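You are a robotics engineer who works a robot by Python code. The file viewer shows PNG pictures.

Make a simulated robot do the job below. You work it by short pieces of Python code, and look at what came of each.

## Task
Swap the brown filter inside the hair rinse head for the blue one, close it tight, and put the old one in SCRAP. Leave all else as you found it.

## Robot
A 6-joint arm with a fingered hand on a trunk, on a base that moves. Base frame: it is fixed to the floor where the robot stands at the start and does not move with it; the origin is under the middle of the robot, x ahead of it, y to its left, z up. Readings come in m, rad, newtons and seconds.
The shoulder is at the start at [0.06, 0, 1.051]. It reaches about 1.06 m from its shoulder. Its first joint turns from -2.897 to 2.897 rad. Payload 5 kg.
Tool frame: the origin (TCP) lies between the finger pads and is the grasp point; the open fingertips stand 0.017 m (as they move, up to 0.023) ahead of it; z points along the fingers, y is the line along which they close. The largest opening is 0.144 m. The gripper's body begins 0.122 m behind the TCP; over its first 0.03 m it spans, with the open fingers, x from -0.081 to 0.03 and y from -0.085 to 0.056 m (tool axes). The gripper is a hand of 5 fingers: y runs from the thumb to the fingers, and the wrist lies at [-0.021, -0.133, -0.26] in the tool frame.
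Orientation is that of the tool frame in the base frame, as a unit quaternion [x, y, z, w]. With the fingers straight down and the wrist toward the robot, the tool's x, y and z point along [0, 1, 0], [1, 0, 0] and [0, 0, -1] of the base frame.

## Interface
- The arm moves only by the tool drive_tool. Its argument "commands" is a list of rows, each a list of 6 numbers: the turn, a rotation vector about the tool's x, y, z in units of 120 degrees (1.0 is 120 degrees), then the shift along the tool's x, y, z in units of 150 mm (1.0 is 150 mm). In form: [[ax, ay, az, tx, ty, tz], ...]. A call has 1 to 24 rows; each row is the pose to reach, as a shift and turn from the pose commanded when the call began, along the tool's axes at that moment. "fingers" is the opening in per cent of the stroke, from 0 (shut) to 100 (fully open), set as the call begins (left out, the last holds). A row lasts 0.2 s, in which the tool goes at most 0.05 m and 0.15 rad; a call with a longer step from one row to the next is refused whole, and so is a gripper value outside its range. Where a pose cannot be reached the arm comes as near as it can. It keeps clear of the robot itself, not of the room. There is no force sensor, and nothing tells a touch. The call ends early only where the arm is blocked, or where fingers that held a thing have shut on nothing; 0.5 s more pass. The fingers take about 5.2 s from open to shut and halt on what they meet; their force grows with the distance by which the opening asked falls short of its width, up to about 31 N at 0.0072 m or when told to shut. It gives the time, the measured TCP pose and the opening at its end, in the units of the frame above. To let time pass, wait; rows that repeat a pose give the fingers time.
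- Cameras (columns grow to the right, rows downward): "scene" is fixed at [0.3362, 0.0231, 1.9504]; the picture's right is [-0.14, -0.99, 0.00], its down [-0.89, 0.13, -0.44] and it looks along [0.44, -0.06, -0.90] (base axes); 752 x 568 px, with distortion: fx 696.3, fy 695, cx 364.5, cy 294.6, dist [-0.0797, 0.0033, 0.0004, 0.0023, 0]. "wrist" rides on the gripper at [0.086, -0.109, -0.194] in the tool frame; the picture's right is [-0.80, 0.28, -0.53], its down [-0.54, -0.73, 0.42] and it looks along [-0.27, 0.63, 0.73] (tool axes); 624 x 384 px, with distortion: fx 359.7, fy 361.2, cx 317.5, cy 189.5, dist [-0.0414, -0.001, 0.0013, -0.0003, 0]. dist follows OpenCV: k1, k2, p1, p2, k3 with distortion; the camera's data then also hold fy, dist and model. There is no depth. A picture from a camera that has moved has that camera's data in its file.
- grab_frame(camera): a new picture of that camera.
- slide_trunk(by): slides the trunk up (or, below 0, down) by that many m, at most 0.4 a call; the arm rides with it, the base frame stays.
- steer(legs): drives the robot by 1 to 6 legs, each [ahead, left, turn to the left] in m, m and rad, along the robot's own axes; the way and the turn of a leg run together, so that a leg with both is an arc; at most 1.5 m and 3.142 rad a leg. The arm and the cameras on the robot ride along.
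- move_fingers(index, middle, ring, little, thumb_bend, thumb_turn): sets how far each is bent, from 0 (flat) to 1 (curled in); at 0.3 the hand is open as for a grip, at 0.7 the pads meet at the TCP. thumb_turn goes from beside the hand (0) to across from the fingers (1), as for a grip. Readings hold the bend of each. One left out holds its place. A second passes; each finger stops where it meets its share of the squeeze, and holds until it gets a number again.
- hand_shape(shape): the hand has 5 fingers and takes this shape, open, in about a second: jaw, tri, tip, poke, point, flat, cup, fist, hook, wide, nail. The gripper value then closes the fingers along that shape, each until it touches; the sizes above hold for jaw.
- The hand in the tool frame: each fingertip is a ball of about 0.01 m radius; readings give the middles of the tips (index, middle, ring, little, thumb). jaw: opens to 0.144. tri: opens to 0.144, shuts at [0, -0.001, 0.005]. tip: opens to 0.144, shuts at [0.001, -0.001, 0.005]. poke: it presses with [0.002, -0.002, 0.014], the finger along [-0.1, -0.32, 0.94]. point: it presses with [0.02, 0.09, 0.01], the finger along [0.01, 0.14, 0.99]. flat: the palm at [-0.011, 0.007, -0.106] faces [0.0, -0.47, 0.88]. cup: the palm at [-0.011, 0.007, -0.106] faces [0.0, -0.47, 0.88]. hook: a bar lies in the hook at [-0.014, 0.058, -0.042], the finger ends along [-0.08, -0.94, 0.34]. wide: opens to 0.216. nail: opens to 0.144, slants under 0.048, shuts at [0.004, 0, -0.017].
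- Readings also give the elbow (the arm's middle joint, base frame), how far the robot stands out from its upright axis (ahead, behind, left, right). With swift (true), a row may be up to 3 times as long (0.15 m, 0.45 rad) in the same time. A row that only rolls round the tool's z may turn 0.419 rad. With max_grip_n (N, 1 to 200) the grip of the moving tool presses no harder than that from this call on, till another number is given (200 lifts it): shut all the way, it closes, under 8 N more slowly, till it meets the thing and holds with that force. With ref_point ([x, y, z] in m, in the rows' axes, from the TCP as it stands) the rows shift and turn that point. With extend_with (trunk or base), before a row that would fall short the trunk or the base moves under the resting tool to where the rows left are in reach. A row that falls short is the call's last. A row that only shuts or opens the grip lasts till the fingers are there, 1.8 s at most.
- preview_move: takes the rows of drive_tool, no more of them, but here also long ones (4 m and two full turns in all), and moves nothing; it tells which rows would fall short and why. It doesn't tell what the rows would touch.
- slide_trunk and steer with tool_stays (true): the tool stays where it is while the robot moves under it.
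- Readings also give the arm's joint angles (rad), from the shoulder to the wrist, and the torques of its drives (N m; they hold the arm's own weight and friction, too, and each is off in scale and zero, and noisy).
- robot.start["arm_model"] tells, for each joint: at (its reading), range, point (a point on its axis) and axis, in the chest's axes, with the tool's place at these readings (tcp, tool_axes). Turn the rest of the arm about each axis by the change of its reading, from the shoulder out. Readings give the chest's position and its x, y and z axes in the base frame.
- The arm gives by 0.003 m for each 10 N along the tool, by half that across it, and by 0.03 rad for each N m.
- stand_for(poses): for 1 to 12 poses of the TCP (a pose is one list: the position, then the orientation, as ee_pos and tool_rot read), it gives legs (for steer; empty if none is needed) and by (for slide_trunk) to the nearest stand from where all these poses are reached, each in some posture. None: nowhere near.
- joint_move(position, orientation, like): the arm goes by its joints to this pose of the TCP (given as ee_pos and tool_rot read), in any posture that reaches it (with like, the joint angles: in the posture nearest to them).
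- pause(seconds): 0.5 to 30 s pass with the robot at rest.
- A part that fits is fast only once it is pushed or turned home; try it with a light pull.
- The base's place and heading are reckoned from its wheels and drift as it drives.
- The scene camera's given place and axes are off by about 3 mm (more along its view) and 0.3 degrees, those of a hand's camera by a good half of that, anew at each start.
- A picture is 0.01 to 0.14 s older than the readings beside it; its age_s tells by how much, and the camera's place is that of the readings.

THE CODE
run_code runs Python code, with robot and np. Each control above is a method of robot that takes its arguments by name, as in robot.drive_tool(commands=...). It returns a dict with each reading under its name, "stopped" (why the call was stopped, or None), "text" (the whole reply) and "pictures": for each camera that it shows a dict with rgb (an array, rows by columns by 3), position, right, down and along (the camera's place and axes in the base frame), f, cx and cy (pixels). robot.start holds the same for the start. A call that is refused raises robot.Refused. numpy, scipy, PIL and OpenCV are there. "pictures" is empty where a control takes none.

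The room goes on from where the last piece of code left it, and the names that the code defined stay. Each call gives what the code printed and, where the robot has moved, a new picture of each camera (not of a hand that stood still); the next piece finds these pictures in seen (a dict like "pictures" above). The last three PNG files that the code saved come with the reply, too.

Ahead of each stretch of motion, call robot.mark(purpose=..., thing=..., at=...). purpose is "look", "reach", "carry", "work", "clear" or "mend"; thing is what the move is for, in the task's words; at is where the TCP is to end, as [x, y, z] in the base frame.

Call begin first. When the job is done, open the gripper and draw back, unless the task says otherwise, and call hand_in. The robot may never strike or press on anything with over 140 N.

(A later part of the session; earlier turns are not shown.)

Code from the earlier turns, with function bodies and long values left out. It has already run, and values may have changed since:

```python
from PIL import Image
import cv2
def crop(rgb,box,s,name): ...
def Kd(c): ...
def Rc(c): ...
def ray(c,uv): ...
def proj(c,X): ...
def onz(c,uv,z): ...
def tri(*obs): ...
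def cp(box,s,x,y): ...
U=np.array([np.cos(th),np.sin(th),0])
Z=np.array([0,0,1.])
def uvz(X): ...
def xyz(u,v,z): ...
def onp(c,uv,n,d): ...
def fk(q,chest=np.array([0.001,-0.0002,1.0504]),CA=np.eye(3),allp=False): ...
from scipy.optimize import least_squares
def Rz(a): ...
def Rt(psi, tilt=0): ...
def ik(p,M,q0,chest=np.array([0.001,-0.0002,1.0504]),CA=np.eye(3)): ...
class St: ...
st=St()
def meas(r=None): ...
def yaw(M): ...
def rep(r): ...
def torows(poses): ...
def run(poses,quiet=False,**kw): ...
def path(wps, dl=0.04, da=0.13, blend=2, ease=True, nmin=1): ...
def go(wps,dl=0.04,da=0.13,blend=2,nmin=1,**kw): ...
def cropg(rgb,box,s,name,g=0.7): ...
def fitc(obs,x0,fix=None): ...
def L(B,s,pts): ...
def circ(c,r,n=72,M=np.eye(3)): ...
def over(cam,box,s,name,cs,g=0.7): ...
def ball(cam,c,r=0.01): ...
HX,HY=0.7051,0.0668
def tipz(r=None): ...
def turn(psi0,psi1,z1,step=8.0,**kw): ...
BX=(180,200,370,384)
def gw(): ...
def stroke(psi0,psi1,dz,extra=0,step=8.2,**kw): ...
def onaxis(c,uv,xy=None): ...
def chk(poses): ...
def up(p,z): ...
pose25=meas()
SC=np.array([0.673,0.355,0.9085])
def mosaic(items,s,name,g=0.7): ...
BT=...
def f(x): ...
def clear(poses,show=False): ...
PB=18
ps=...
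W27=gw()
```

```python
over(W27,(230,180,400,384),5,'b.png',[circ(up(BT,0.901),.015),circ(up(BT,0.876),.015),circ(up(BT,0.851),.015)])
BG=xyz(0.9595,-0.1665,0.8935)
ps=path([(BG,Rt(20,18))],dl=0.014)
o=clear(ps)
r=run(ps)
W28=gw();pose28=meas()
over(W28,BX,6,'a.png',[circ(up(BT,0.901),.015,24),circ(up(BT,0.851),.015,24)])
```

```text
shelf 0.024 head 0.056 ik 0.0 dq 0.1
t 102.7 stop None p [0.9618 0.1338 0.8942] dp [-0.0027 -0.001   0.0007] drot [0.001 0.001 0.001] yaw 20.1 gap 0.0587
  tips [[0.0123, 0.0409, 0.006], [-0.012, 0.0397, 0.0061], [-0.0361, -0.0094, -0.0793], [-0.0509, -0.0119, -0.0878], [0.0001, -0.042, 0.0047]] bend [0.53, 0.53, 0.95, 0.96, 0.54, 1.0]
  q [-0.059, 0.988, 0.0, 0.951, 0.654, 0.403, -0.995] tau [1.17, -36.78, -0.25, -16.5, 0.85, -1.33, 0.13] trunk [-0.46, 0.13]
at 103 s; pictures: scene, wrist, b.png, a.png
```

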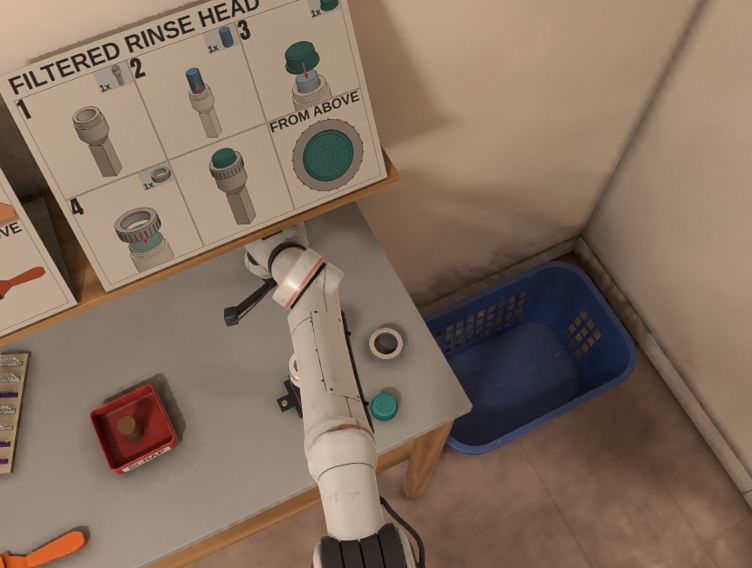

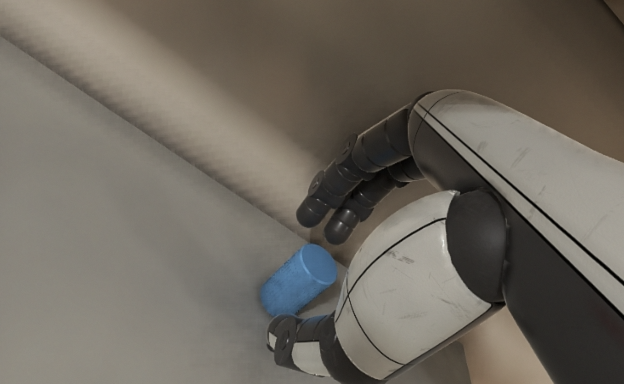

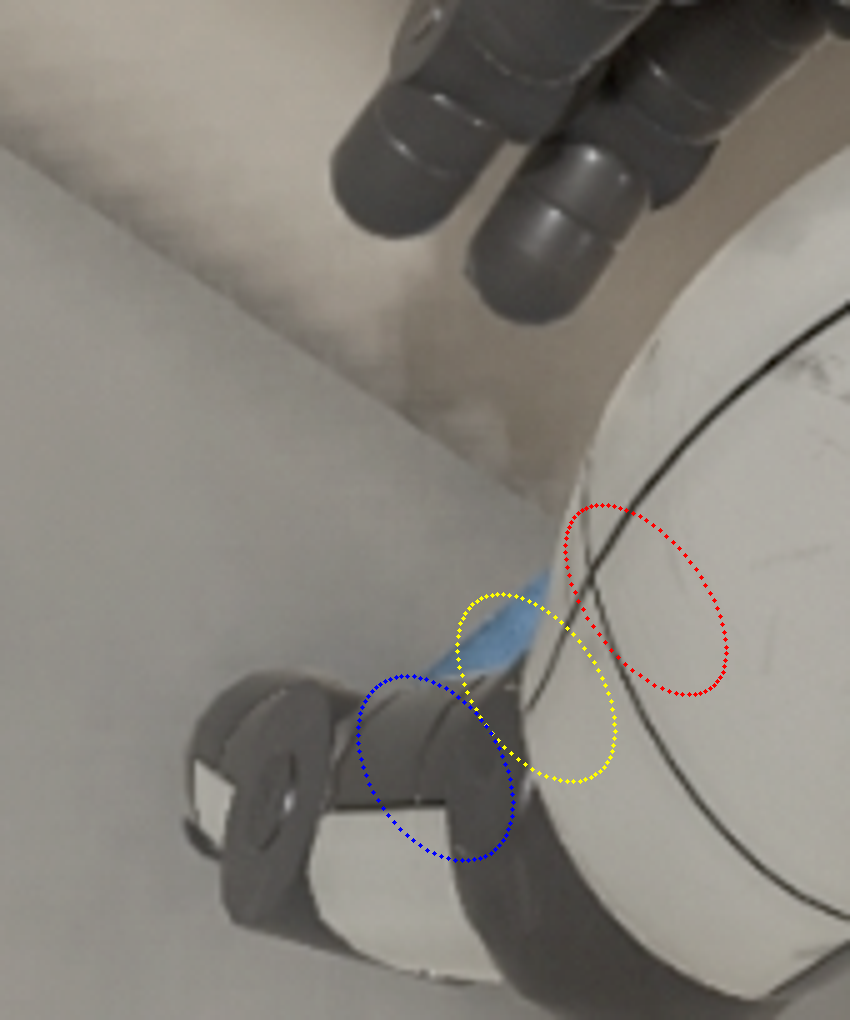

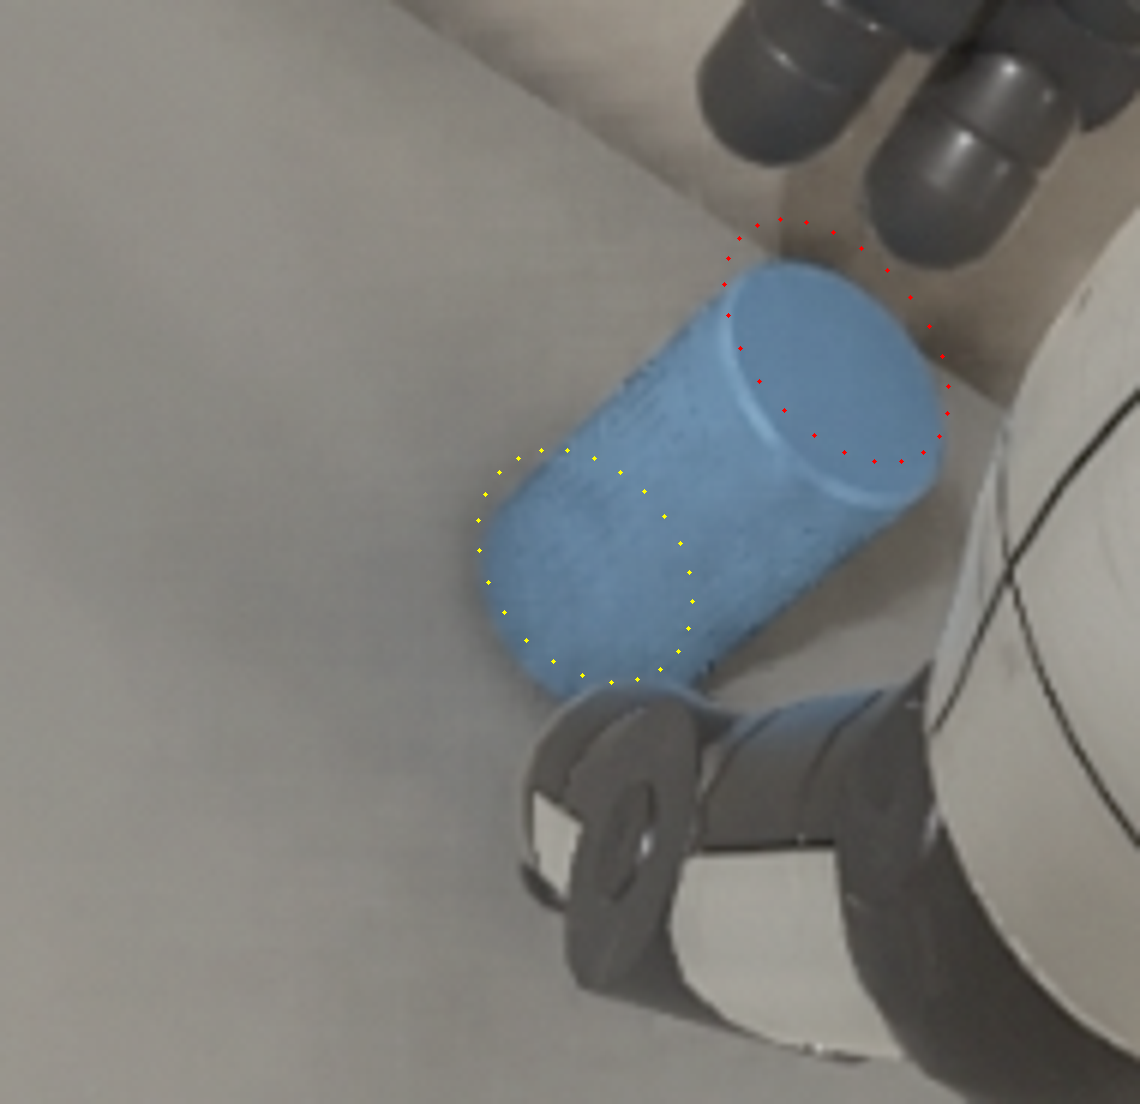

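```python
top=(W28,L(BX,6,[(785,261),(745,272),(722,305),(720,345),(742,410),(790,470),(840,500),(890,508),(930,483),(946,430),(930,370),(890,315),(840,275)]))
bot=(W28,L(BX,6,[(490,520),(481,560),(490,615),(520,665),(560,700)]))
p,M=meas()
for o,z in ((top,.901),(bot,.851)):
    for fx in ({3:.015},{2:z}):
        x,e=fitc([o],[.96,.13,z,.015],fx);print(x,e,uvz(x[:3]-p))
print(uvz(np.array([0.7075,0.0636,1.065])-pose25[0]))
print(st.r['robot x, y, heading'],st.r['chest position'],st.r['chest axes'])
```

```text
[0.9618 0.1321 0.9001 0.015 ] 0.00021 [-0.0005 -0.0016  0.0059]
[0.9607 0.1323 0.901  0.0149] 0.00021 [-0.0015 -0.0011  0.0068]
[0.9603 0.1322 0.8541 0.015 ] 3e-05 [-0.0019 -0.001  -0.0401]
[0.9633 0.1318 0.851  0.0152] 3e-05 [ 0.0008 -0.0024 -0.0432]
[ 0.0024 -0.0019 -0.0035]
[0.0019, 0.0022, 0.002] [0.0028, -0.0001, 1.0487] [[1.0, 0.0, -0.002], [0.0, 1.0, -0.0006], [0.002, 0.0006, 1.0]]
at 103 s; pictures: none, as the robot has not moved
```

```python
BG=BG-0.003*U
ps=path([(BG,Rt(20,16.5))],nmin=2,blend=1);o=clear(ps)
r=run(ps,fingers=30)
r=run([(st.p,st.R)],fingers=2,max_grip_n=7.5)
print(tipz())
W29=gw();pose29=meas()
cropg(W29['rgb'],BX,6,'a.png')
```

```text
shelf 0.02 head 0.064 ik 0.0 dq 0.05
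t 103.8 stop None p [0.9621 0.1331 0.894 ] dp [ 0.0005 -0.0008  0.0005] drot [-0.003 -0.002  0.001] yaw 20.1 gap 0.0451
  tips [[0.0119, 0.0279, 0.0054], [-0.0134, 0.0321, 0.0043], [-0.0352, -0.0104, -0.0814], [-0.0519, -0.0121, -0.0889], [0.0003, -0.0293, 0.0028]] bend [0.6, 0.59, 0.96, 0.97, 0.58, 1.0]
  q [-0.061, 0.997, 0.0, 0.923, 0.548, 0.438, -0.911] tau [0.6, -37.49, -0.38, -16.1, 0.81, -1.42, 0.05] trunk [-0.46, 0.13]
t 105.3 stop None p [0.962  0.1329 0.894 ] dp [ 0.0004 -0.001   0.0005] drot [-0.003 -0.002  0.001] yaw 20.1 gap 0.0247
  tips [[0.0125, 0.0213, 0.0045], [-0.0115, 0.0231, 0.0065], [-0.0355, -0.01, -0.0854], [-0.0515, -0.0101, -0.0926], [-0.0008, -0.0237, 0.0038]] bend [0.64, 0.63, 0.98, 0.99, 0.63, 1.0]
  q [-0.061, 0.995, 0.0, 0.923, 0.546, 0.438, -0.911] tau [0.34, -37.33, -0.24, -16.01, 0.78, -1.45, 0.13] trunk [-0.46, 0.13]
[[0.9781 0.1521 0.8957]
 [0.9885 0.1303 0.8944]
 [0.942  0.1247 0.8836]]
at 105 s; pictures: scene, wrist, a.png
```

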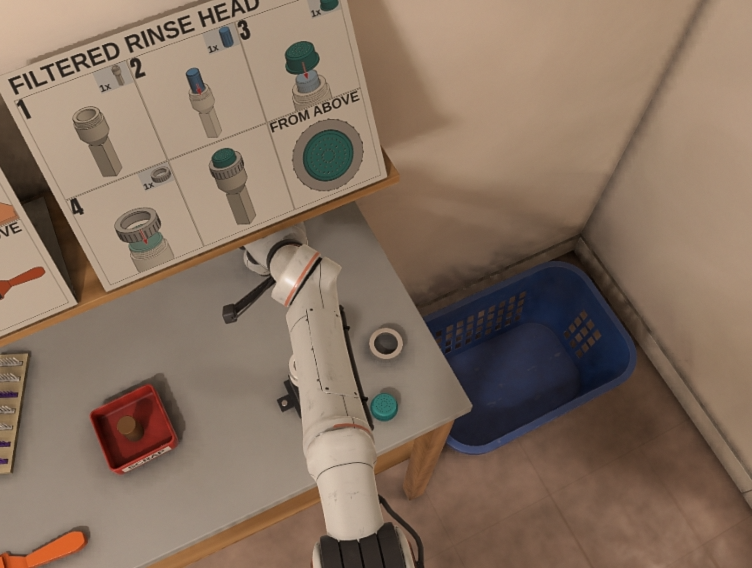

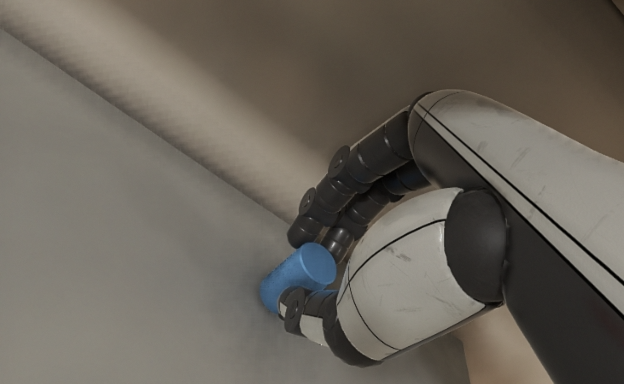

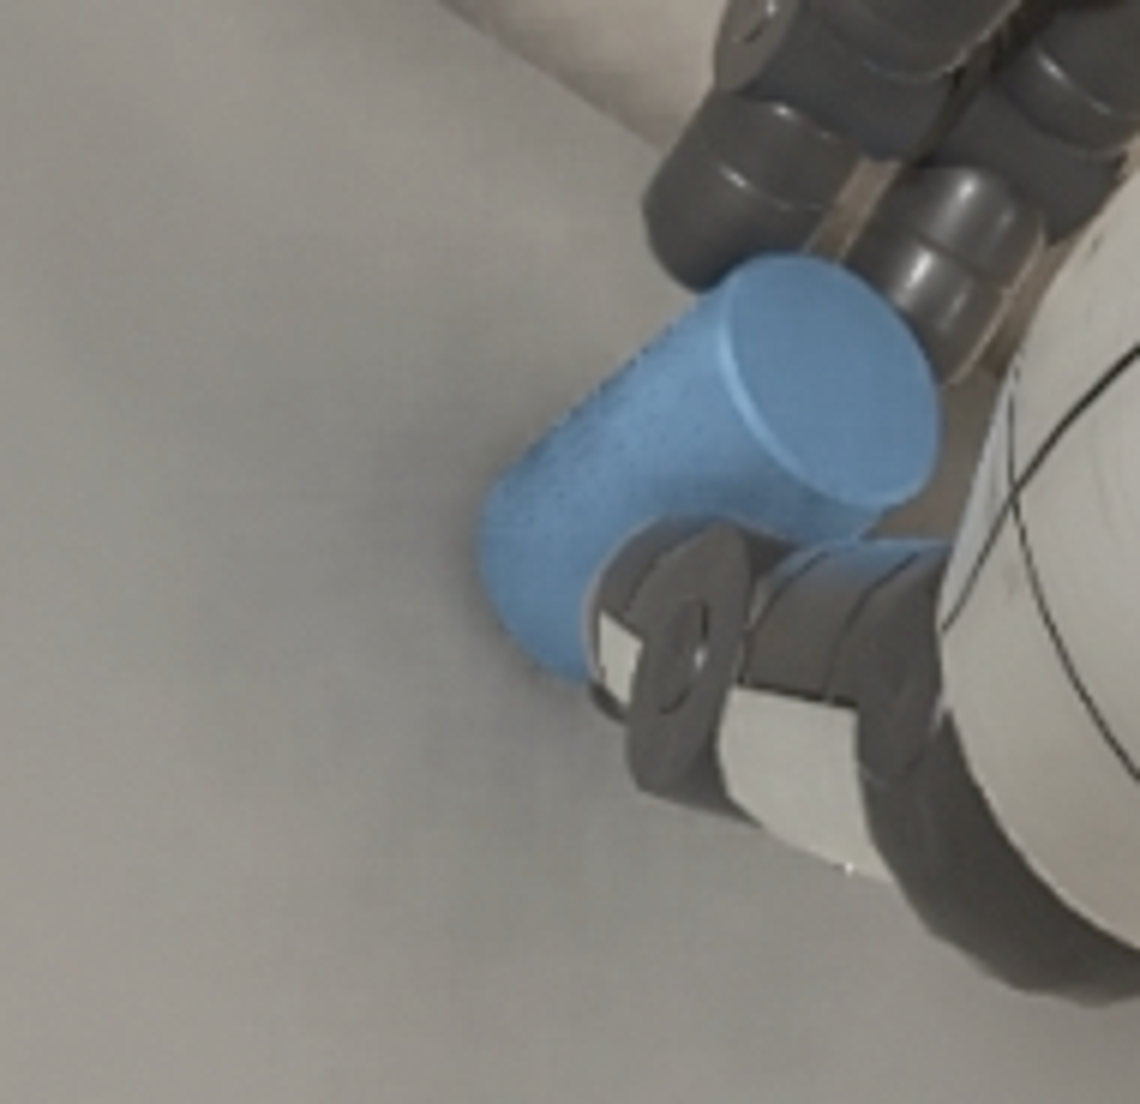

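```python
RB=st.R.copy();hu,hv,_=uvz(np.array([0.7048,0.0652,0]))
ps=path([(BG-0.016*U+0.009*Z,RB,0.01),(xyz(0.86,-0.163,0.925),RB),(xyz(0.795,-0.158,0.975),RB),(xyz(0.755,-0.155,1.045),RB),(xyz(hu-0.001,hv+0.0015,1.055),RB,0.022)],dl=0.028)
o=clear(ps)
def clr2(ps,pts):
    a=[];b=[]
    for p,M in ps:
        for x,rr in pts:
            c=p+M@np.array(x);a.append(np.hypot(max(0.8435-c@U,0),max(1.114-c[2],c[2]-1.16,0))-rr);b.append(np.hypot(max(np.hypot(c[0]-HX,c[1]-HY)-.028,0),max(c[2]-.985,0))-rr)
    return min(a),min(b)
c2=clr2(ps,[([0,.06,-.06],.012),([0,.05,-.10],.015),([0,-.024,.004],.012),([0,-.04,-.025],.015),([0,-.026,.038],.002),([0,.003,.046],.002)]);print(c2)
if o[:,0].min()>0.015 and o[:,1].min()>0.015 and min(c2)>0.012 and o[:,3].max()<0.4:
    robot.mark(purpose='carry',thing='blue filter',at=[0.7035,0.066,1.008])
    r=run(ps)
    W30=gw();pose30=meas()
    BY=(140,200,350,384)
    cropg(W30['rgb'],BY,6,'a.png')
```

```text
shelf 0.02 head 0.012 ik 0.0 dq 0.13
(np.float64(0.02289422967896021), np.float64(0.01661156876980157))
at 105 s; pictures: none, as the robot has not moved
```

```python
ps=path([(BG-0.016*U+0.010*Z,RB,0.01),(xyz(0.87,-0.163,0.938),RB),(xyz(0.795,-0.158,0.982),RB),(xyz(0.757,-0.155,1.047),RB),(xyz(hu-0.001,hv+0.0015,1.055),RB,0.022)],dl=0.028)
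o=clear(ps)
c2=clr2(ps,[([0,.06,-.06],.012),([0,.05,-.10],.015),([0,-.024,.004],.012),([0,-.04,-.025],.015),([0,-.026,.038],.002),([0,.003,.046],.002)]);print(c2)
if o[:,0].min()>0.015 and o[:,1].min()>0.015 and min(c2)>0.012 and o[:,3].max()<0.4:
    robot.mark(purpose='carry',thing='blue filter',at=[0.7035,0.066,1.008])
    r=run(ps)
    W30=gw();pose30=meas()
    BY=(140,200,350,384)
    cropg(W30['rgb'],BY,6,'a.png')
```

```text
shelf 0.011 head 0.02 ik 0.0 dq 0.12
(np.float64(0.01734076032393181), np.float64(0.019131757177368258))
at 105 s; pictures: none, as the robot has not moved
```

```python
ps=path([(BG-0.016*U+0.009*Z,RB,0.01),(xyz(0.875,-0.172,0.928),RB),(xyz(0.795,-0.165,0.982),RB),(xyz(0.757,-0.158,1.047),RB),(xyz(hu-0.001,hv+0.0015,1.055),RB,0.022)],dl=0.028)
o=clear(ps,True)
c2=clr2(ps,[([0,.06,-.06],.012),([0,.05,-.10],.015),([0,-.024,.004],.012),([0,-.04,-.025],.015),([0,-.026,.038],.002),([0,.003,.046],.002)]);print(c2)
if o[:,0].min()>0.014 and o[:,1].min()>0.014 and min(c2)>0.012 and o[:,3].max()<0.4:
    robot.mark(purpose='carry',thing='blue filter',at=[0.7035,0.066,1.008])
    r=run(ps)
    W30=gw();pose30=meas()
    BY=(140,200,350,384)
    cropg(W30['rgb'],BY,6,'a.png')
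```

```text
[ 0.954 -0.166  0.895] [0.02  0.068 0.    0.008] [-0.06  0.99  0.    0.93  0.55  0.44 -0.91]
[ 0.948 -0.167  0.898] [0.021 0.07  0.    0.042] [-0.06  0.96  0.    0.97  0.57  0.43 -0.93]
[ 0.934 -0.167  0.905] [0.024 0.073 0.    0.084] [-0.05  0.91  0.    1.06  0.64  0.41 -0.99]
[ 0.912 -0.169  0.913] [0.027 0.071 0.    0.115] [-0.04  0.83  0.    1.17  0.73  0.39 -1.08]
[ 0.887 -0.171  0.924] [0.03  0.052 0.    0.118] [-0.03  0.74  0.    1.29  0.83  0.37 -1.18]
[ 0.864 -0.171  0.936] [0.042 0.039 0.    0.102] [-0.02  0.66  0.    1.39  0.89  0.37 -1.25]
[ 0.841 -0.169  0.951] [0.027 0.034 0.    0.088] [-0.01  0.58  0.    1.48  0.92  0.37 -1.29]
[ 0.818 -0.167  0.966] [0.013 0.019 0.    0.08 ] [-0.    0.51  0.    1.56  0.94  0.37 -1.32]
[ 0.798 -0.165  0.983] [0.022 0.022 0.    0.072] [ 0.    0.44  0.    1.62  0.92  0.38 -1.31]
[ 0.782 -0.163  1.004] [0.039 0.041 0.    0.065] [ 0.01  0.37  0.    1.66  0.86  0.41 -1.26]
[ 0.768 -0.16   1.027] [0.045 0.064 0.    0.078] [ 0.01  0.31  0.    1.69  0.78  0.43 -1.19]
[ 0.752 -0.158  1.043] [0.058 0.08  0.    0.058] [ 0.02  0.26  0.    1.72  0.74  0.45 -1.16]
[ 0.732 -0.156  1.05 ] [0.077 0.087 0.    0.057] [ 0.03  0.2   0.    1.78  0.75  0.46 -1.18]
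[ 0.711 -0.154  1.052] [0.098 0.092 0.    0.065] [ 0.04  0.14  0.    1.84  0.78  0.46 -1.21]
[ 0.696 -0.152  1.054] [0.113 0.097 0.    0.045] [ 0.05  0.1   0.    1.89  0.79  0.47 -1.23]
[ 0.69  -0.152  1.055] [0.119 0.1   0.    0.017] [ 0.05  0.08  0.    1.91  0.79  0.47 -1.24]
shelf 0.013 head 0.019 ik 0.0 dq 0.12
(np.float64(0.01785999830553804), np.float64(0.019137643097295043))
at 105 s; pictures: none, as the robot has not moved
```

```python
ps=path([(BG-0.016*U+0.009*Z,RB,0.01),(xyz(0.875,-0.185,0.928),RB),(xyz(0.788,-0.195,0.968),RB),(xyz(0.752,-0.175,1.047),RB),(xyz(hu-0.001,hv+0.0015,1.055),RB,0.022)],dl=0.028)
o=clear(ps)
c2=clr2(ps,[([0,.06,-.06],.012),([0,.05,-.10],.015),([0,-.024,.004],.012),([0,-.04,-.025],.015),([0,-.026,.038],.002),([0,.003,.046],.002),([0.015,-.012,.042],.002)]);print(c2)
if o[:,0].min()>0.014 and o[:,1].min()>0.014 and min(c2)>0.012 and o[:,3].max()<0.4:
    robot.mark(purpose='carry',thing='blue filter',at=[0.7035,0.066,1.008])
    r=run(ps)
    W30=gw();pose30=meas()
    BY=(140,200,350,384)
    cropg(W30['rgb'],BY,6,'a.png')
```

```text
shelf 0.02 head 0.017 ik 0.0 dq 0.11
(np.float64(0.031123899249776363), np.float64(0.019223254140258716))
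t 109.2 stop None p [0.702  0.0655 1.0536] dp [-0.0014 -0.0008 -0.0014] drot [-0.003  0.001 -0.003] yaw 19.8 gap 0.0237
  tips [[0.0124, 0.0199, 0.0049], [-0.0124, 0.0226, 0.0046], [-0.0348, -0.0065, -0.0936], [-0.052, -0.0073, -0.1007], [-0.0008, -0.0237, 0.0038]] bend [0.64, 0.64, 1.0, 1.0, 0.63, 1.0]
  q [0.051, 0.086, 0.0, 1.909, 0.803, 0.464, -1.244] tau [0.79, -20.55, -0.33, -15.63, 1.07, -0.65, 0.07] trunk [-0.46, 0.13]
at 109 s; pictures: scene, wrist, a.png
```

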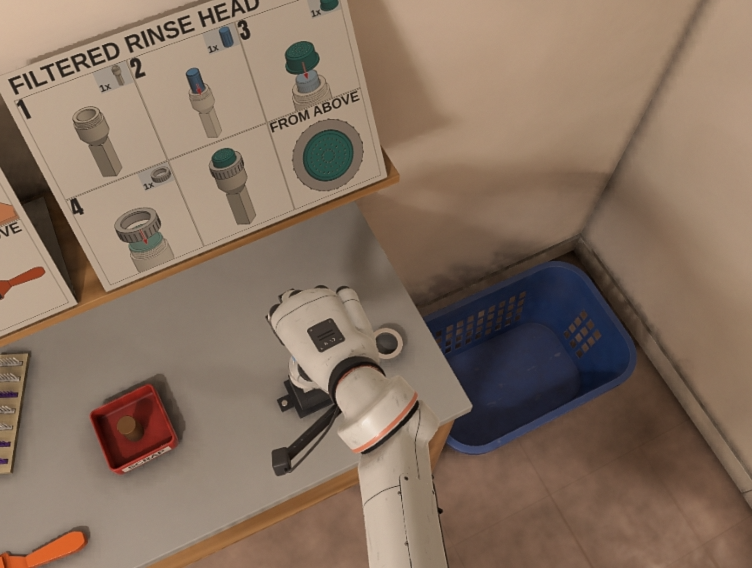

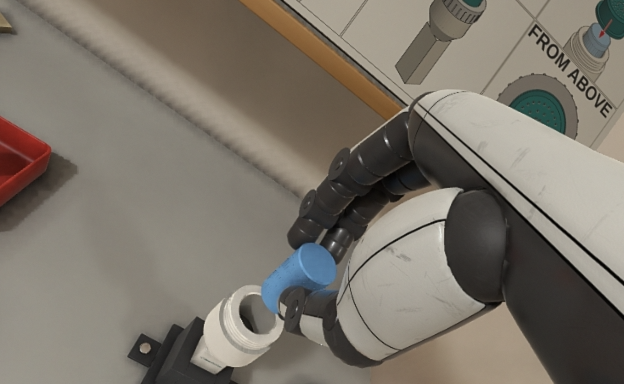

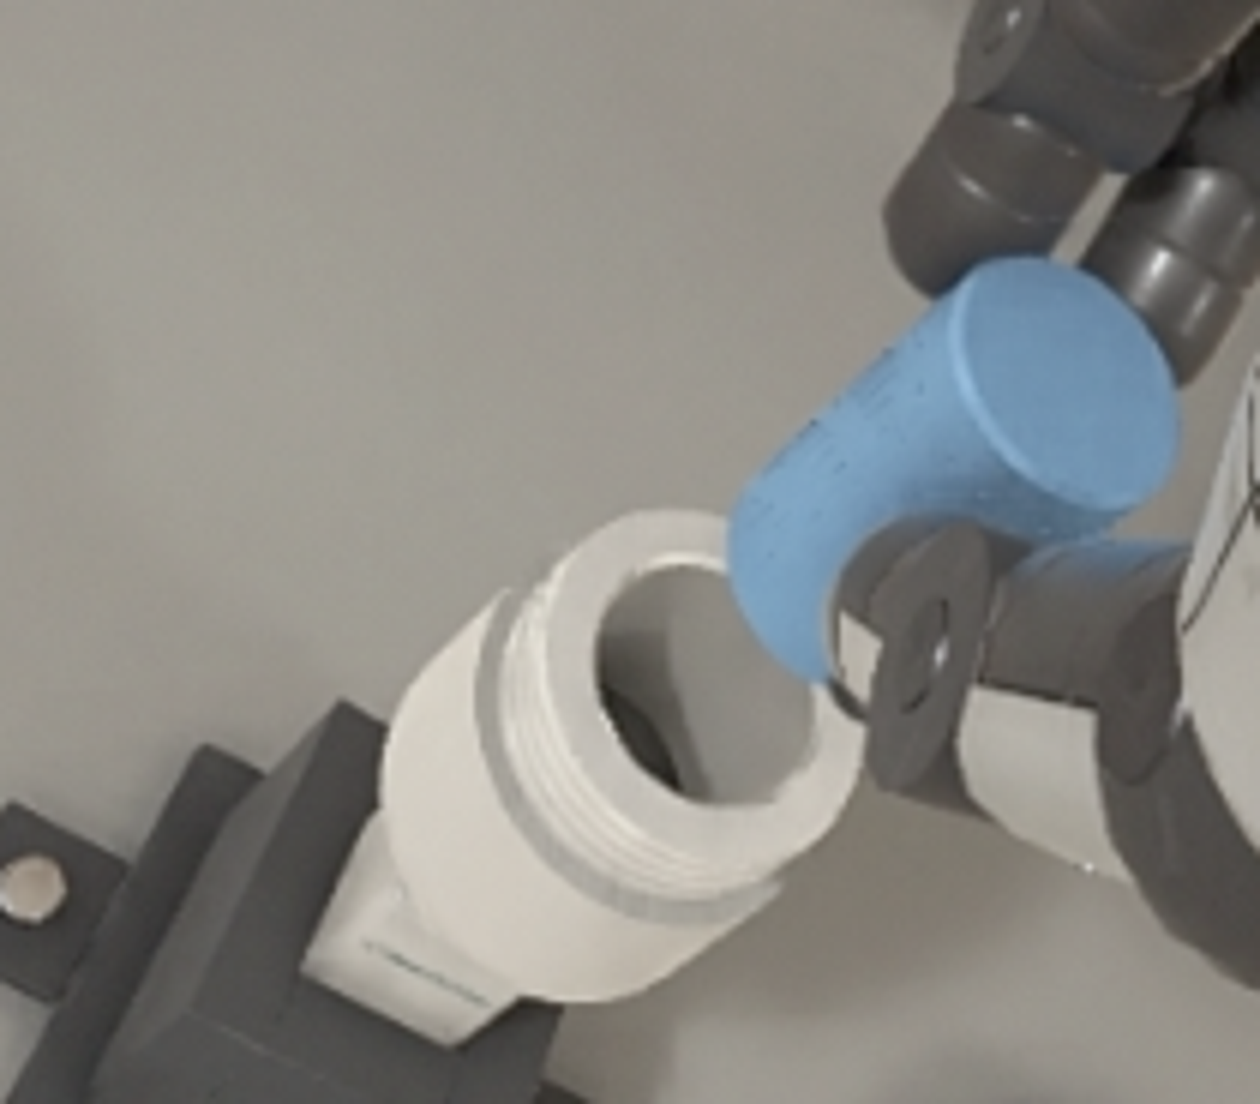

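```python
from scipy.spatial import ConvexHull
def bluepts(cam,box=(250,230,350,325),occl=True):
    s=6;im=np.array(Image.fromarray(cam['rgb']).crop(box).resize(((box[2]-box[0])*s,(box[3]-box[1])*s),Image.BICUBIC)).astype(float)
    b=cv2.GaussianBlur(im[...,2]-im[...,0],(0,0),2)
    hi=cv2.dilate(b,np.ones((25,25)));lo=cv2.erode(b,np.ones((25,25)))
    m=((b>(hi+lo)/2)&(hi>20))|(lo>20)
    cs,_=cv2.findContours(m.astype(np.uint8),cv2.RETR_EXTERNAL,cv2.CHAIN_APPROX_NONE);c=max(cs,key=len)[::6,0].astype(float)
    c=(c+.5)/s-.5+box[:2]
    if occl: c=c[~((c[:,0]>274)&(c[:,1]>283)&(c[:,0]<324.5))]
    else: c=c[c[:,1]<311]
    return c
def cylrings(t,a,R=.015,Ln=.05,chf=0.0008):
    a=a/np.linalg.norm(a);x=np.cross(a,[0,1.,0]);x/=np.linalg.norm(x);M=np.array([x,np.cross(a,x),a]).T
    return np.vstack([circ(t-a*d,r,90,M) for d,r in ((0,R-chf),(chf,R),(Ln-chf,R),(Ln,R-chf))])
def sil(cam,X,pts):
    h=ConvexHull(proj(cam,X));return (pts@h.equations[:,:2].T+h.equations[:,2]).max(1)
def fitcyl(cam,pts,t0,zsig=0.0005,free=False,R=.015,Ln=.05,upright=False):
    def f(x):
        a=np.array([x[3],x[4],1.]) if not upright else Z
        e=sil(cam,cylrings(x[:3],a,*( (x[5],x[6]) if free else (R,Ln))),pts)
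        return np.r_[e,(x[2]-t0[2])/zsig*2]
    s=least_squares(f,np.r_[t0,0,0,R,Ln],x_scale=[.001]*3+[.02]*2+[.001]*2,loss='soft_l1',f_scale=0.4,diff_step=None);return s.x,np.std(s.fun)
c28=bluepts(W28,occl=False)
x28,e=fitcyl(W28,c28,np.array([.961,.132,.901]),1e-5,True,upright=True);print(x28,e)
Rf,Lf=x28[5],x28[6]
for cam,ps_ in ((W29,pose29),(W30,pose30)):
    c=bluepts(cam)
    for zs in (0.0002,0.1):
        x,e=fitcyl(cam,c,ps_[0]+np.array([0,0,0.007]),zs,R=Rf,Ln=Lf);a=np.array([x[3],x[4],1]);a/=np.linalg.norm(a)
        print(x,round(e,2),'top',uvz(x[:3]-ps_[0]),'bot',uvz(x[:3]-a*Lf-ps_[0]),'axis',uvz(a))
bore30=(W30,L(BY,6,[(680,563),(635,578),(605,612),(596,660),(610,720),(645,770),(690,800),(740,805),(785,788),(812,745),(812,695)]))
rim30=(W30,L(BY,6,[(675,508),(620,522),(570,565),(546,640),(560,725),(600,795),(660,845),(730,866),(800,850),(845,800),(863,740)]))
for o in (bore30,rim30):
    x,e=fitc([o],[HX,HY,.985,.02],{2:.985});print(x,e,uvz(x[:3]-pose30[0]))
x,e=fitcyl(W30,c,pose30[0]+np.array([0,0,0.007]),0.0002,R=Rf,Ln=Lf)
over(W30,BY,6,'a.png',[cylrings(x[:3],np.array([x[3],x[4],1]),Rf,Lf)[::3],np.array([onz(W30,uv,1.0) for uv in c])])
```

```text
[ 0.9614  0.1323  0.901  -0.1059  0.0812  0.0148  0.0487] 0.14383674200209468
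[ 0.9616  0.1323  0.9013  0.0063 -0.0369  0.0148  0.0487] 2.79 top [-0.0005 -0.0004  0.0073] bot [-0.0003  0.0014 -0.0413] axis [-0.0053 -0.037   0.9993]
[ 0.9451  0.1343  0.9114 -0.1856 -0.0074  0.0148  0.0487] 2.01 top [-0.0156  0.0065  0.0174] bot [-0.0071  0.0041 -0.0305] axis [-0.176   0.0488  0.9832]
[ 0.703   0.0635  1.0607 -0.0065 -0.0111  0.0148  0.0487] 2.75 top [ 0.0004 -0.0022  0.0071] bot [ 0.0009 -0.0018 -0.0415] axis [-0.0096 -0.0086  0.9999]
[ 0.6852  0.0656  1.0719 -0.2058  0.0178  0.0148  0.0487] 1.91 top [-0.016   0.0052  0.0183] bot [-0.0069  0.0014 -0.0294] axis [-0.1866  0.0782  0.9793]
[0.7016 0.0641 0.985  0.0157] 0.00021 [-0.0008 -0.0012 -0.0686]
[0.7022 0.0639 0.985  0.023 ] 0.00022 [-0.0003 -0.0015 -0.0686]
at 109 s; pictures: a.png
```

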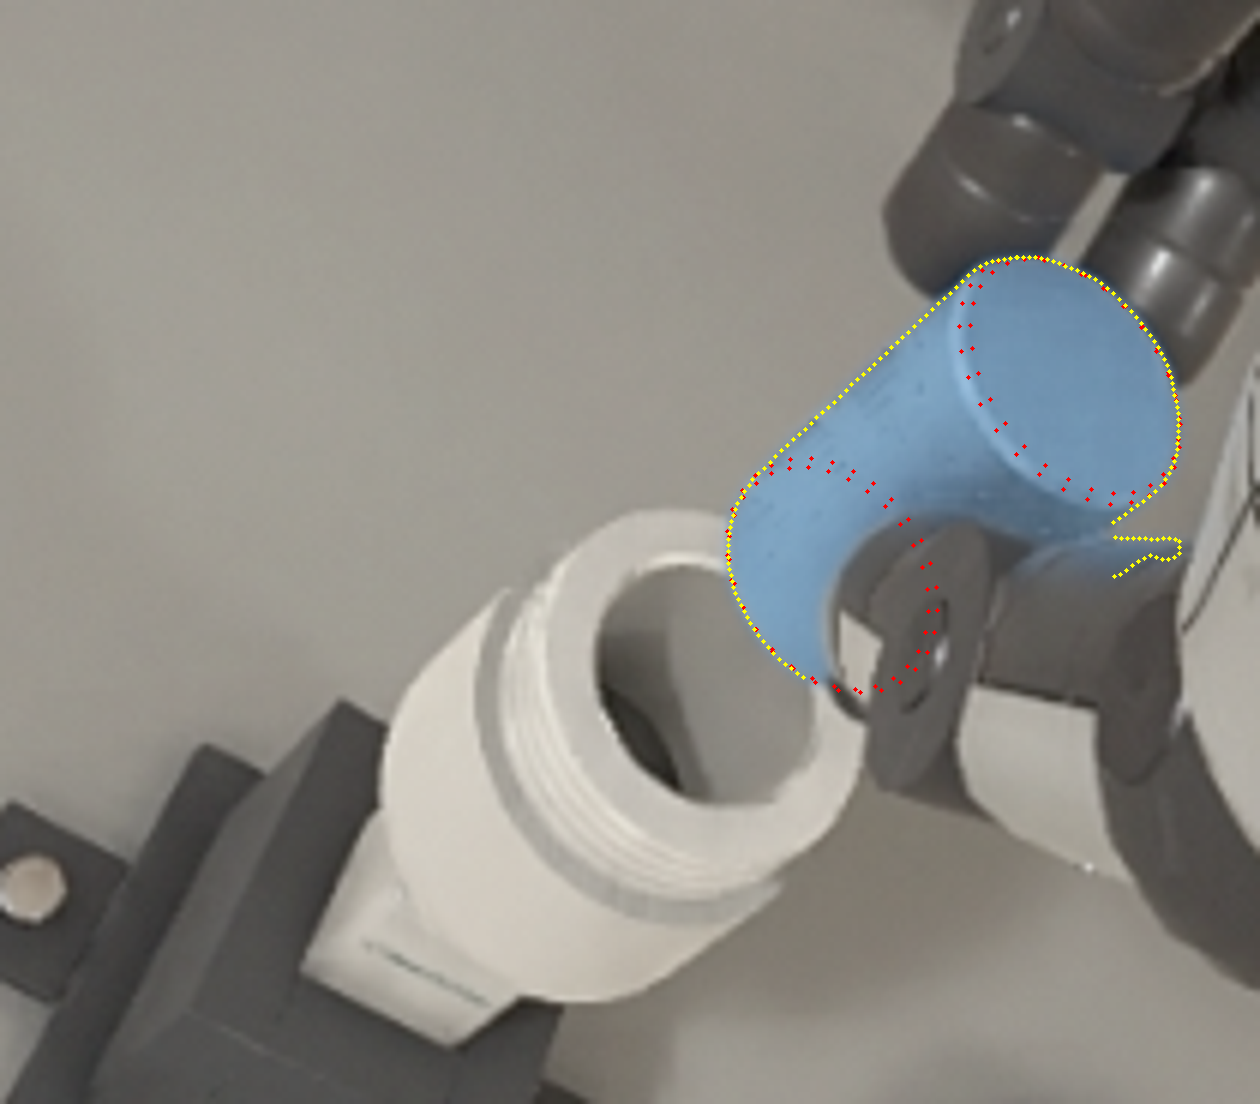

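```python
def bp(cam):
    c=bluepts(cam);return c[~((c[:,0]>274)&(c[:,1]>286))]
r=go([(up(st.p,1.031),RB)],dl=0.008)
W31=gw();pose31=meas()
for cam,ps_ in ((W29,pose29),(W30,pose30),(W31,pose31)):
    c=bp(cam)
    x,e=fitcyl(cam,c,ps_[0]+np.array([0,0,0.007]),0.0002,R=Rf,Ln=Lf);a=np.array([x[3],x[4],1]);a/=np.linalg.norm(a)
    print(round(e,2),'top',uvz(x[:3]-ps_[0]),'bot',uvz(x[:3]-a*Lf-ps_[0]),'axis',uvz(a))
cropg(W31['rgb'],BY,6,'a.png')
```

```text
t 110.8 stop None p [0.7013 0.0657 1.0307] dp [-0.0021 -0.0006 -0.0003] drot [-0.001 -0.001 -0.002] yaw 19.9 gap 0.0237
  tips [[0.0124, 0.0199, 0.0049], [-0.0124, 0.0226, 0.0046], [-0.0348, -0.0065, -0.0936], [-0.052, -0.0073, -0.1007], [-0.0008, -0.0237, 0.0038]] bend [0.64, 0.64, 1.0, 1.0, 0.63, 1.0]
  q [0.052, 0.106, 0.0, 1.943, 0.918, 0.431, -1.353] tau [0.54, -21.19, -0.08, -15.63, 1.17, -0.51, 0.08] trunk [-0.46, 0.13]
0.25 top [ 0.0003 -0.0004  0.007 ] bot [-0.0003  0.0013 -0.0416] axis [ 0.0127 -0.0332  0.9994]
0.27 top [ 0.0009 -0.002   0.007 ] bot [ 0.0008 -0.0019 -0.0417] axis [ 0.0027 -0.0027  1.    ]
0.24 top [ 0.0011 -0.0013  0.007 ] bot [ 0.001  -0.0012 -0.0417] axis [ 0.0021 -0.0023  1.    ]
at 111 s; pictures: scene, wrist, a.png
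```

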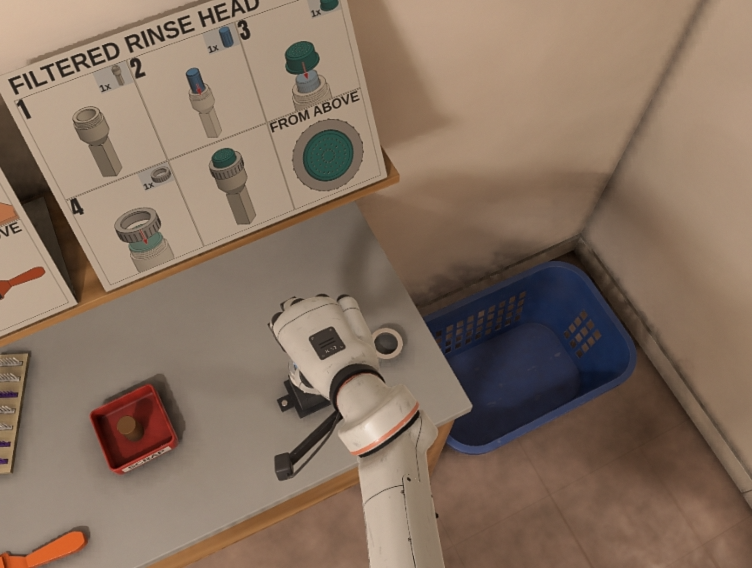

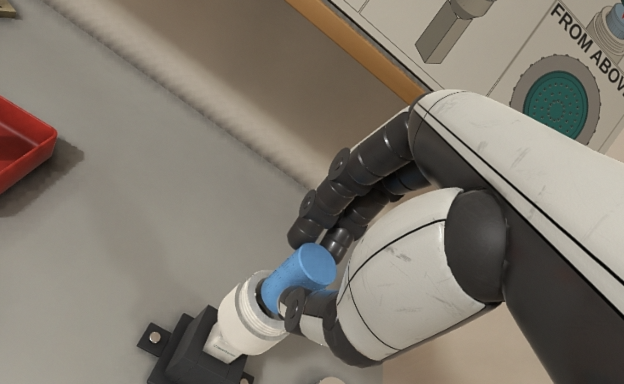

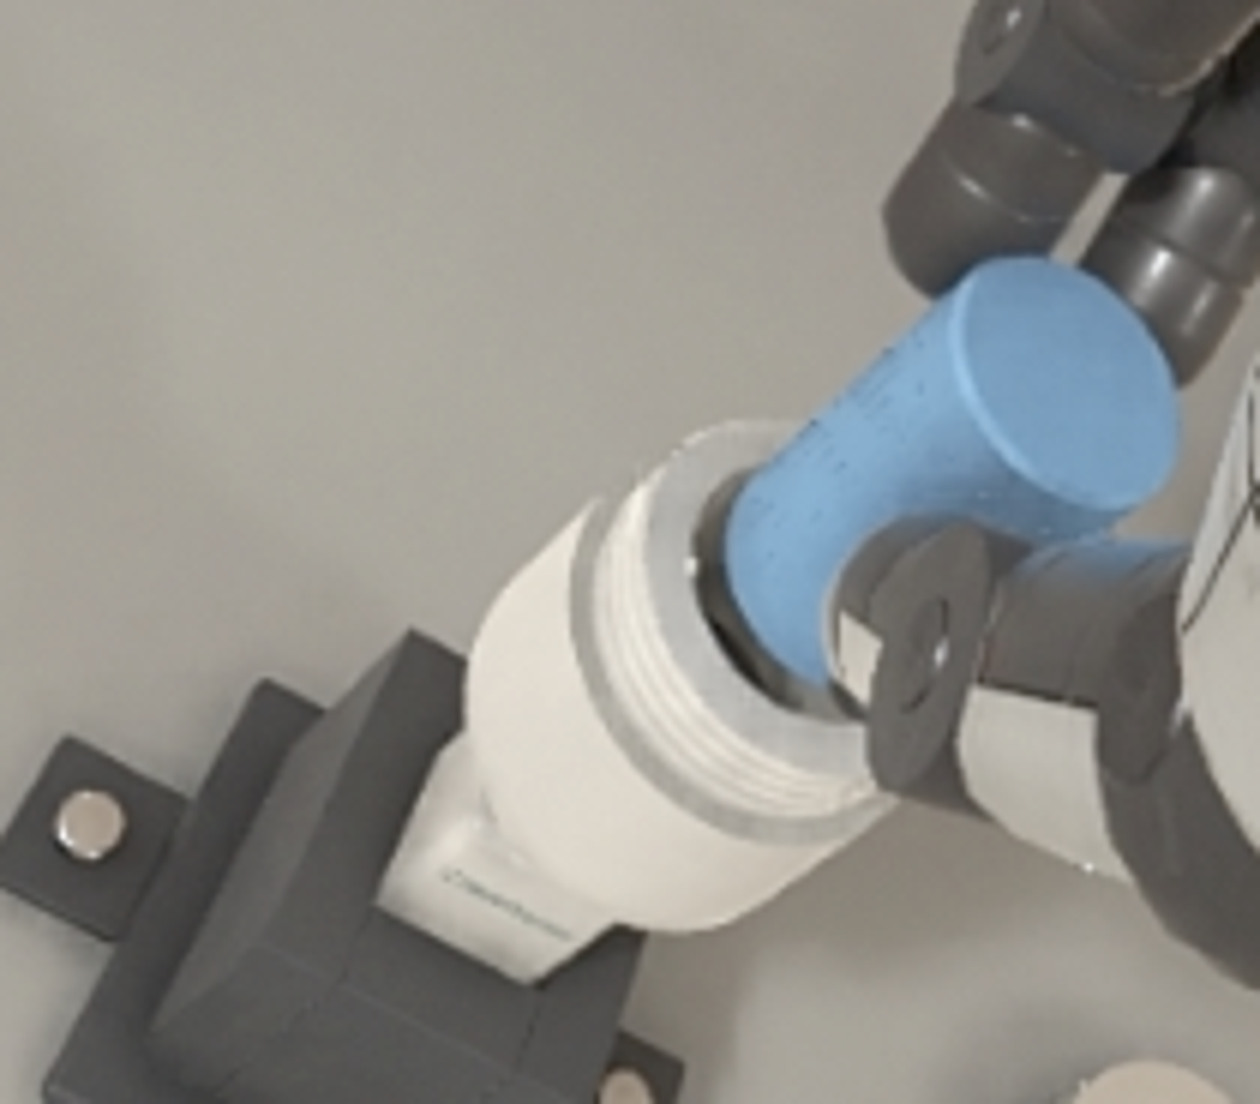

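```python
bore31=(W31,L(BY,6,[(750,469),(720,485),(700,515),(694,560),(703,615),(735,668),(780,703),(830,720)]))
for z in (0.985,0.983):
    x,e=fitc([bore31],[HX,HY,z,.02],{2:z});print(x,e,uvz(x[:3]-pose31[0]))
p0=st.p.copy()
r=run([(up(p0,z),RB) for z in (1.0295,1.0275,1.0255,1.0235,1.021)])
W32=gw();pose32=meas()
cropg(W32['rgb'],BY,6,'a.png')
```

```text
[0.7029 0.0652 0.985  0.0164] 0.00012 [ 0.0014 -0.001  -0.0457]
[0.7047 0.0649 0.983  0.0165] 0.00012 [ 0.003  -0.0018 -0.0477]
t 112.3 stop None p [0.7027 0.0657 1.0198] dp [-0.0007 -0.0006 -0.0012] drot [-0.002  0.002 -0.002] yaw 19.9 gap 0.0238
  tips [[0.0124, 0.0199, 0.0049], [-0.0124, 0.0226, 0.0046], [-0.0348, -0.0065, -0.0936], [-0.052, -0.0073, -0.1007], [-0.0008, -0.0237, 0.0038]] bend [0.64, 0.64, 1.0, 1.0, 0.63, 1.0]
  q [0.051, 0.12, 0.0, 1.953, 0.977, 0.415, -1.407] tau [0.62, -21.61, -0.34, -15.95, 1.01, -0.21, 0.14] trunk [-0.46, 0.13]
at 112 s; pictures: scene, wrist, a.png
```

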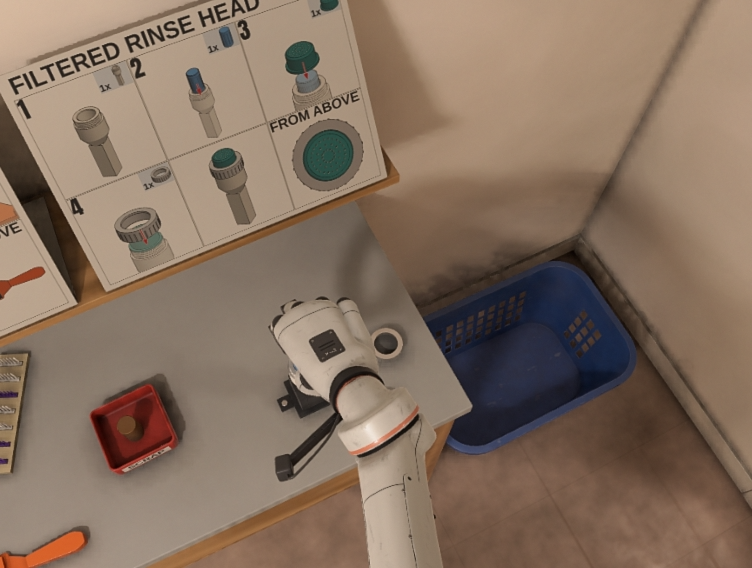

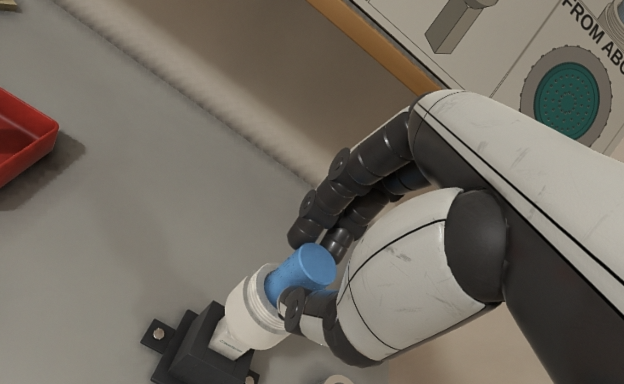

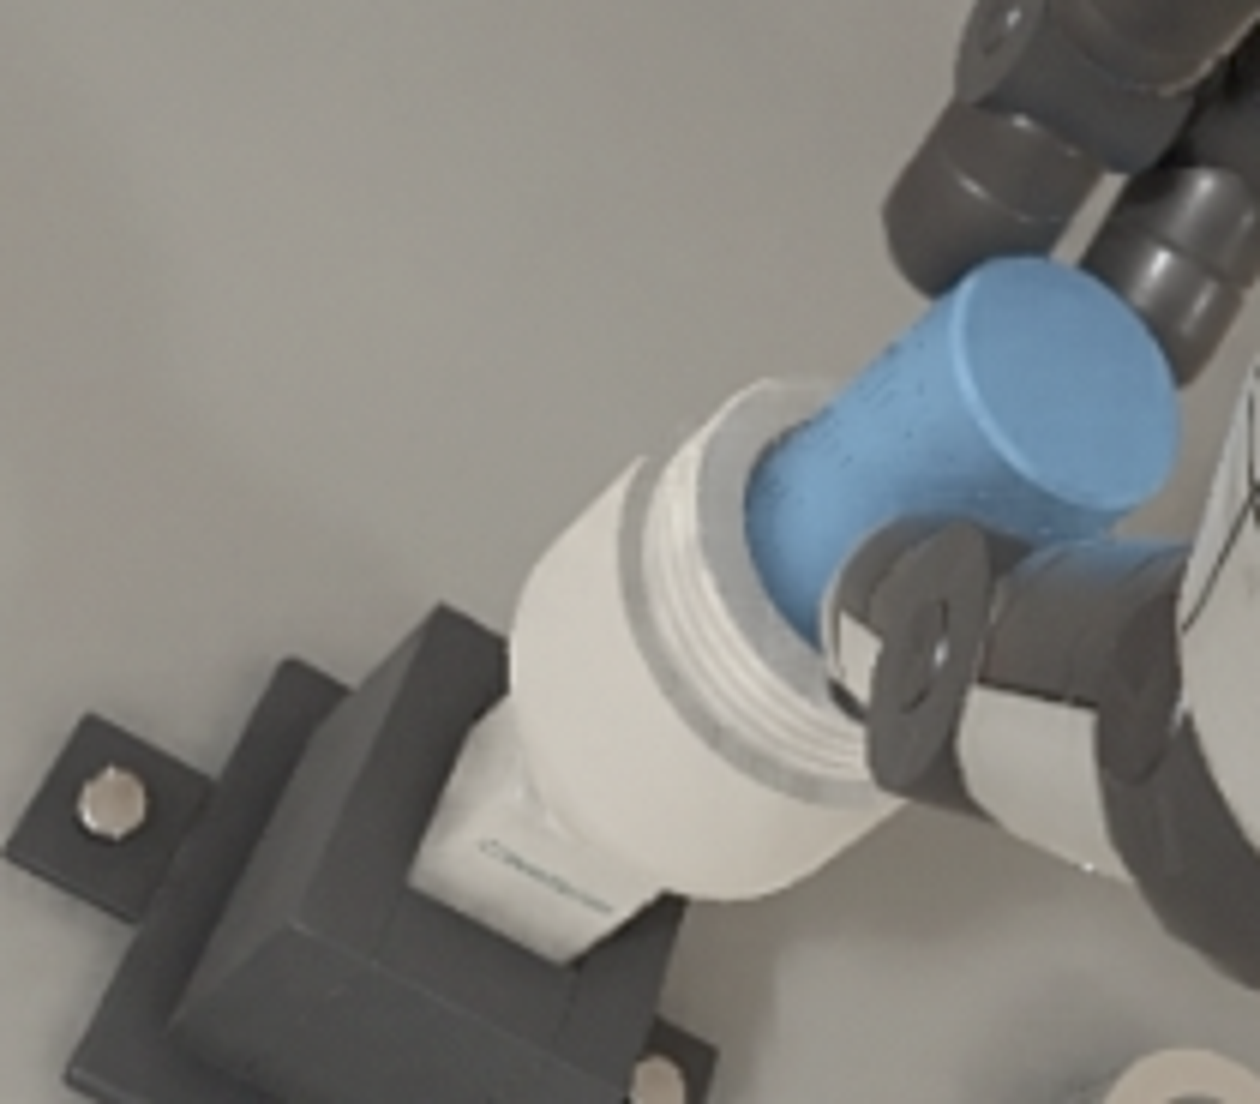

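```python
r=run([(up(p0,z),RB) for z in (1.018,1.014,1.0105,1.0085,1.0075)])
robot.mark(purpose='clear',thing='blue filter',at=list(st.p))
r=run([(st.p,st.R)],fingers=40)
W33=gw();pose33=meas()
cropg(W33['rgb'],BY,6,'a.png')
```

```text
t 113.7 stop None p [0.7032 0.0667 1.0074] dp [-0.0002  0.0004 -0.0001] drot [-0.002  0.002 -0.002] yaw 19.9 gap 0.0238
  tips [[0.0132, 0.0212, 0.0055], [-0.0124, 0.0226, 0.0046], [-0.0348, -0.0065, -0.0936], [-0.052, -0.0073, -0.1007], [0.0012, -0.023, 0.004]] bend [0.64, 0.64, 1.0, 1.0, 0.63, 1.0]
  q [0.051, 0.138, 0.0, 1.967, 1.056, 0.4, -1.482] tau [0.59, -21.4, -0.21, -15.28, 1.1, -0.18, 0.1] trunk [-0.46, 0.13]
t 115.4 stop None p [0.7033 0.0667 1.0075] dp [-0.0001  0.0004  0.    ] drot [-0.     0.001 -0.003] yaw 19.8 gap 0.0566
  tips [[0.014, 0.0381, 0.0053], [-0.0125, 0.0391, 0.0049], [-0.0339, -0.0095, -0.0798], [-0.0512, -0.012, -0.0898], [0.0004, -0.0392, 0.005]] bend [0.54, 0.54, 0.96, 0.97, 0.55, 1.0]
  q [0.051, 0.138, 0.0, 1.967, 1.058, 0.4, -1.482] tau [0.44, -21.09, -0.11, -15.13, 1.05, -0.1, 0.1] trunk [-0.46, 0.13]
at 115 s; pictures: scene, wrist, a.png
```

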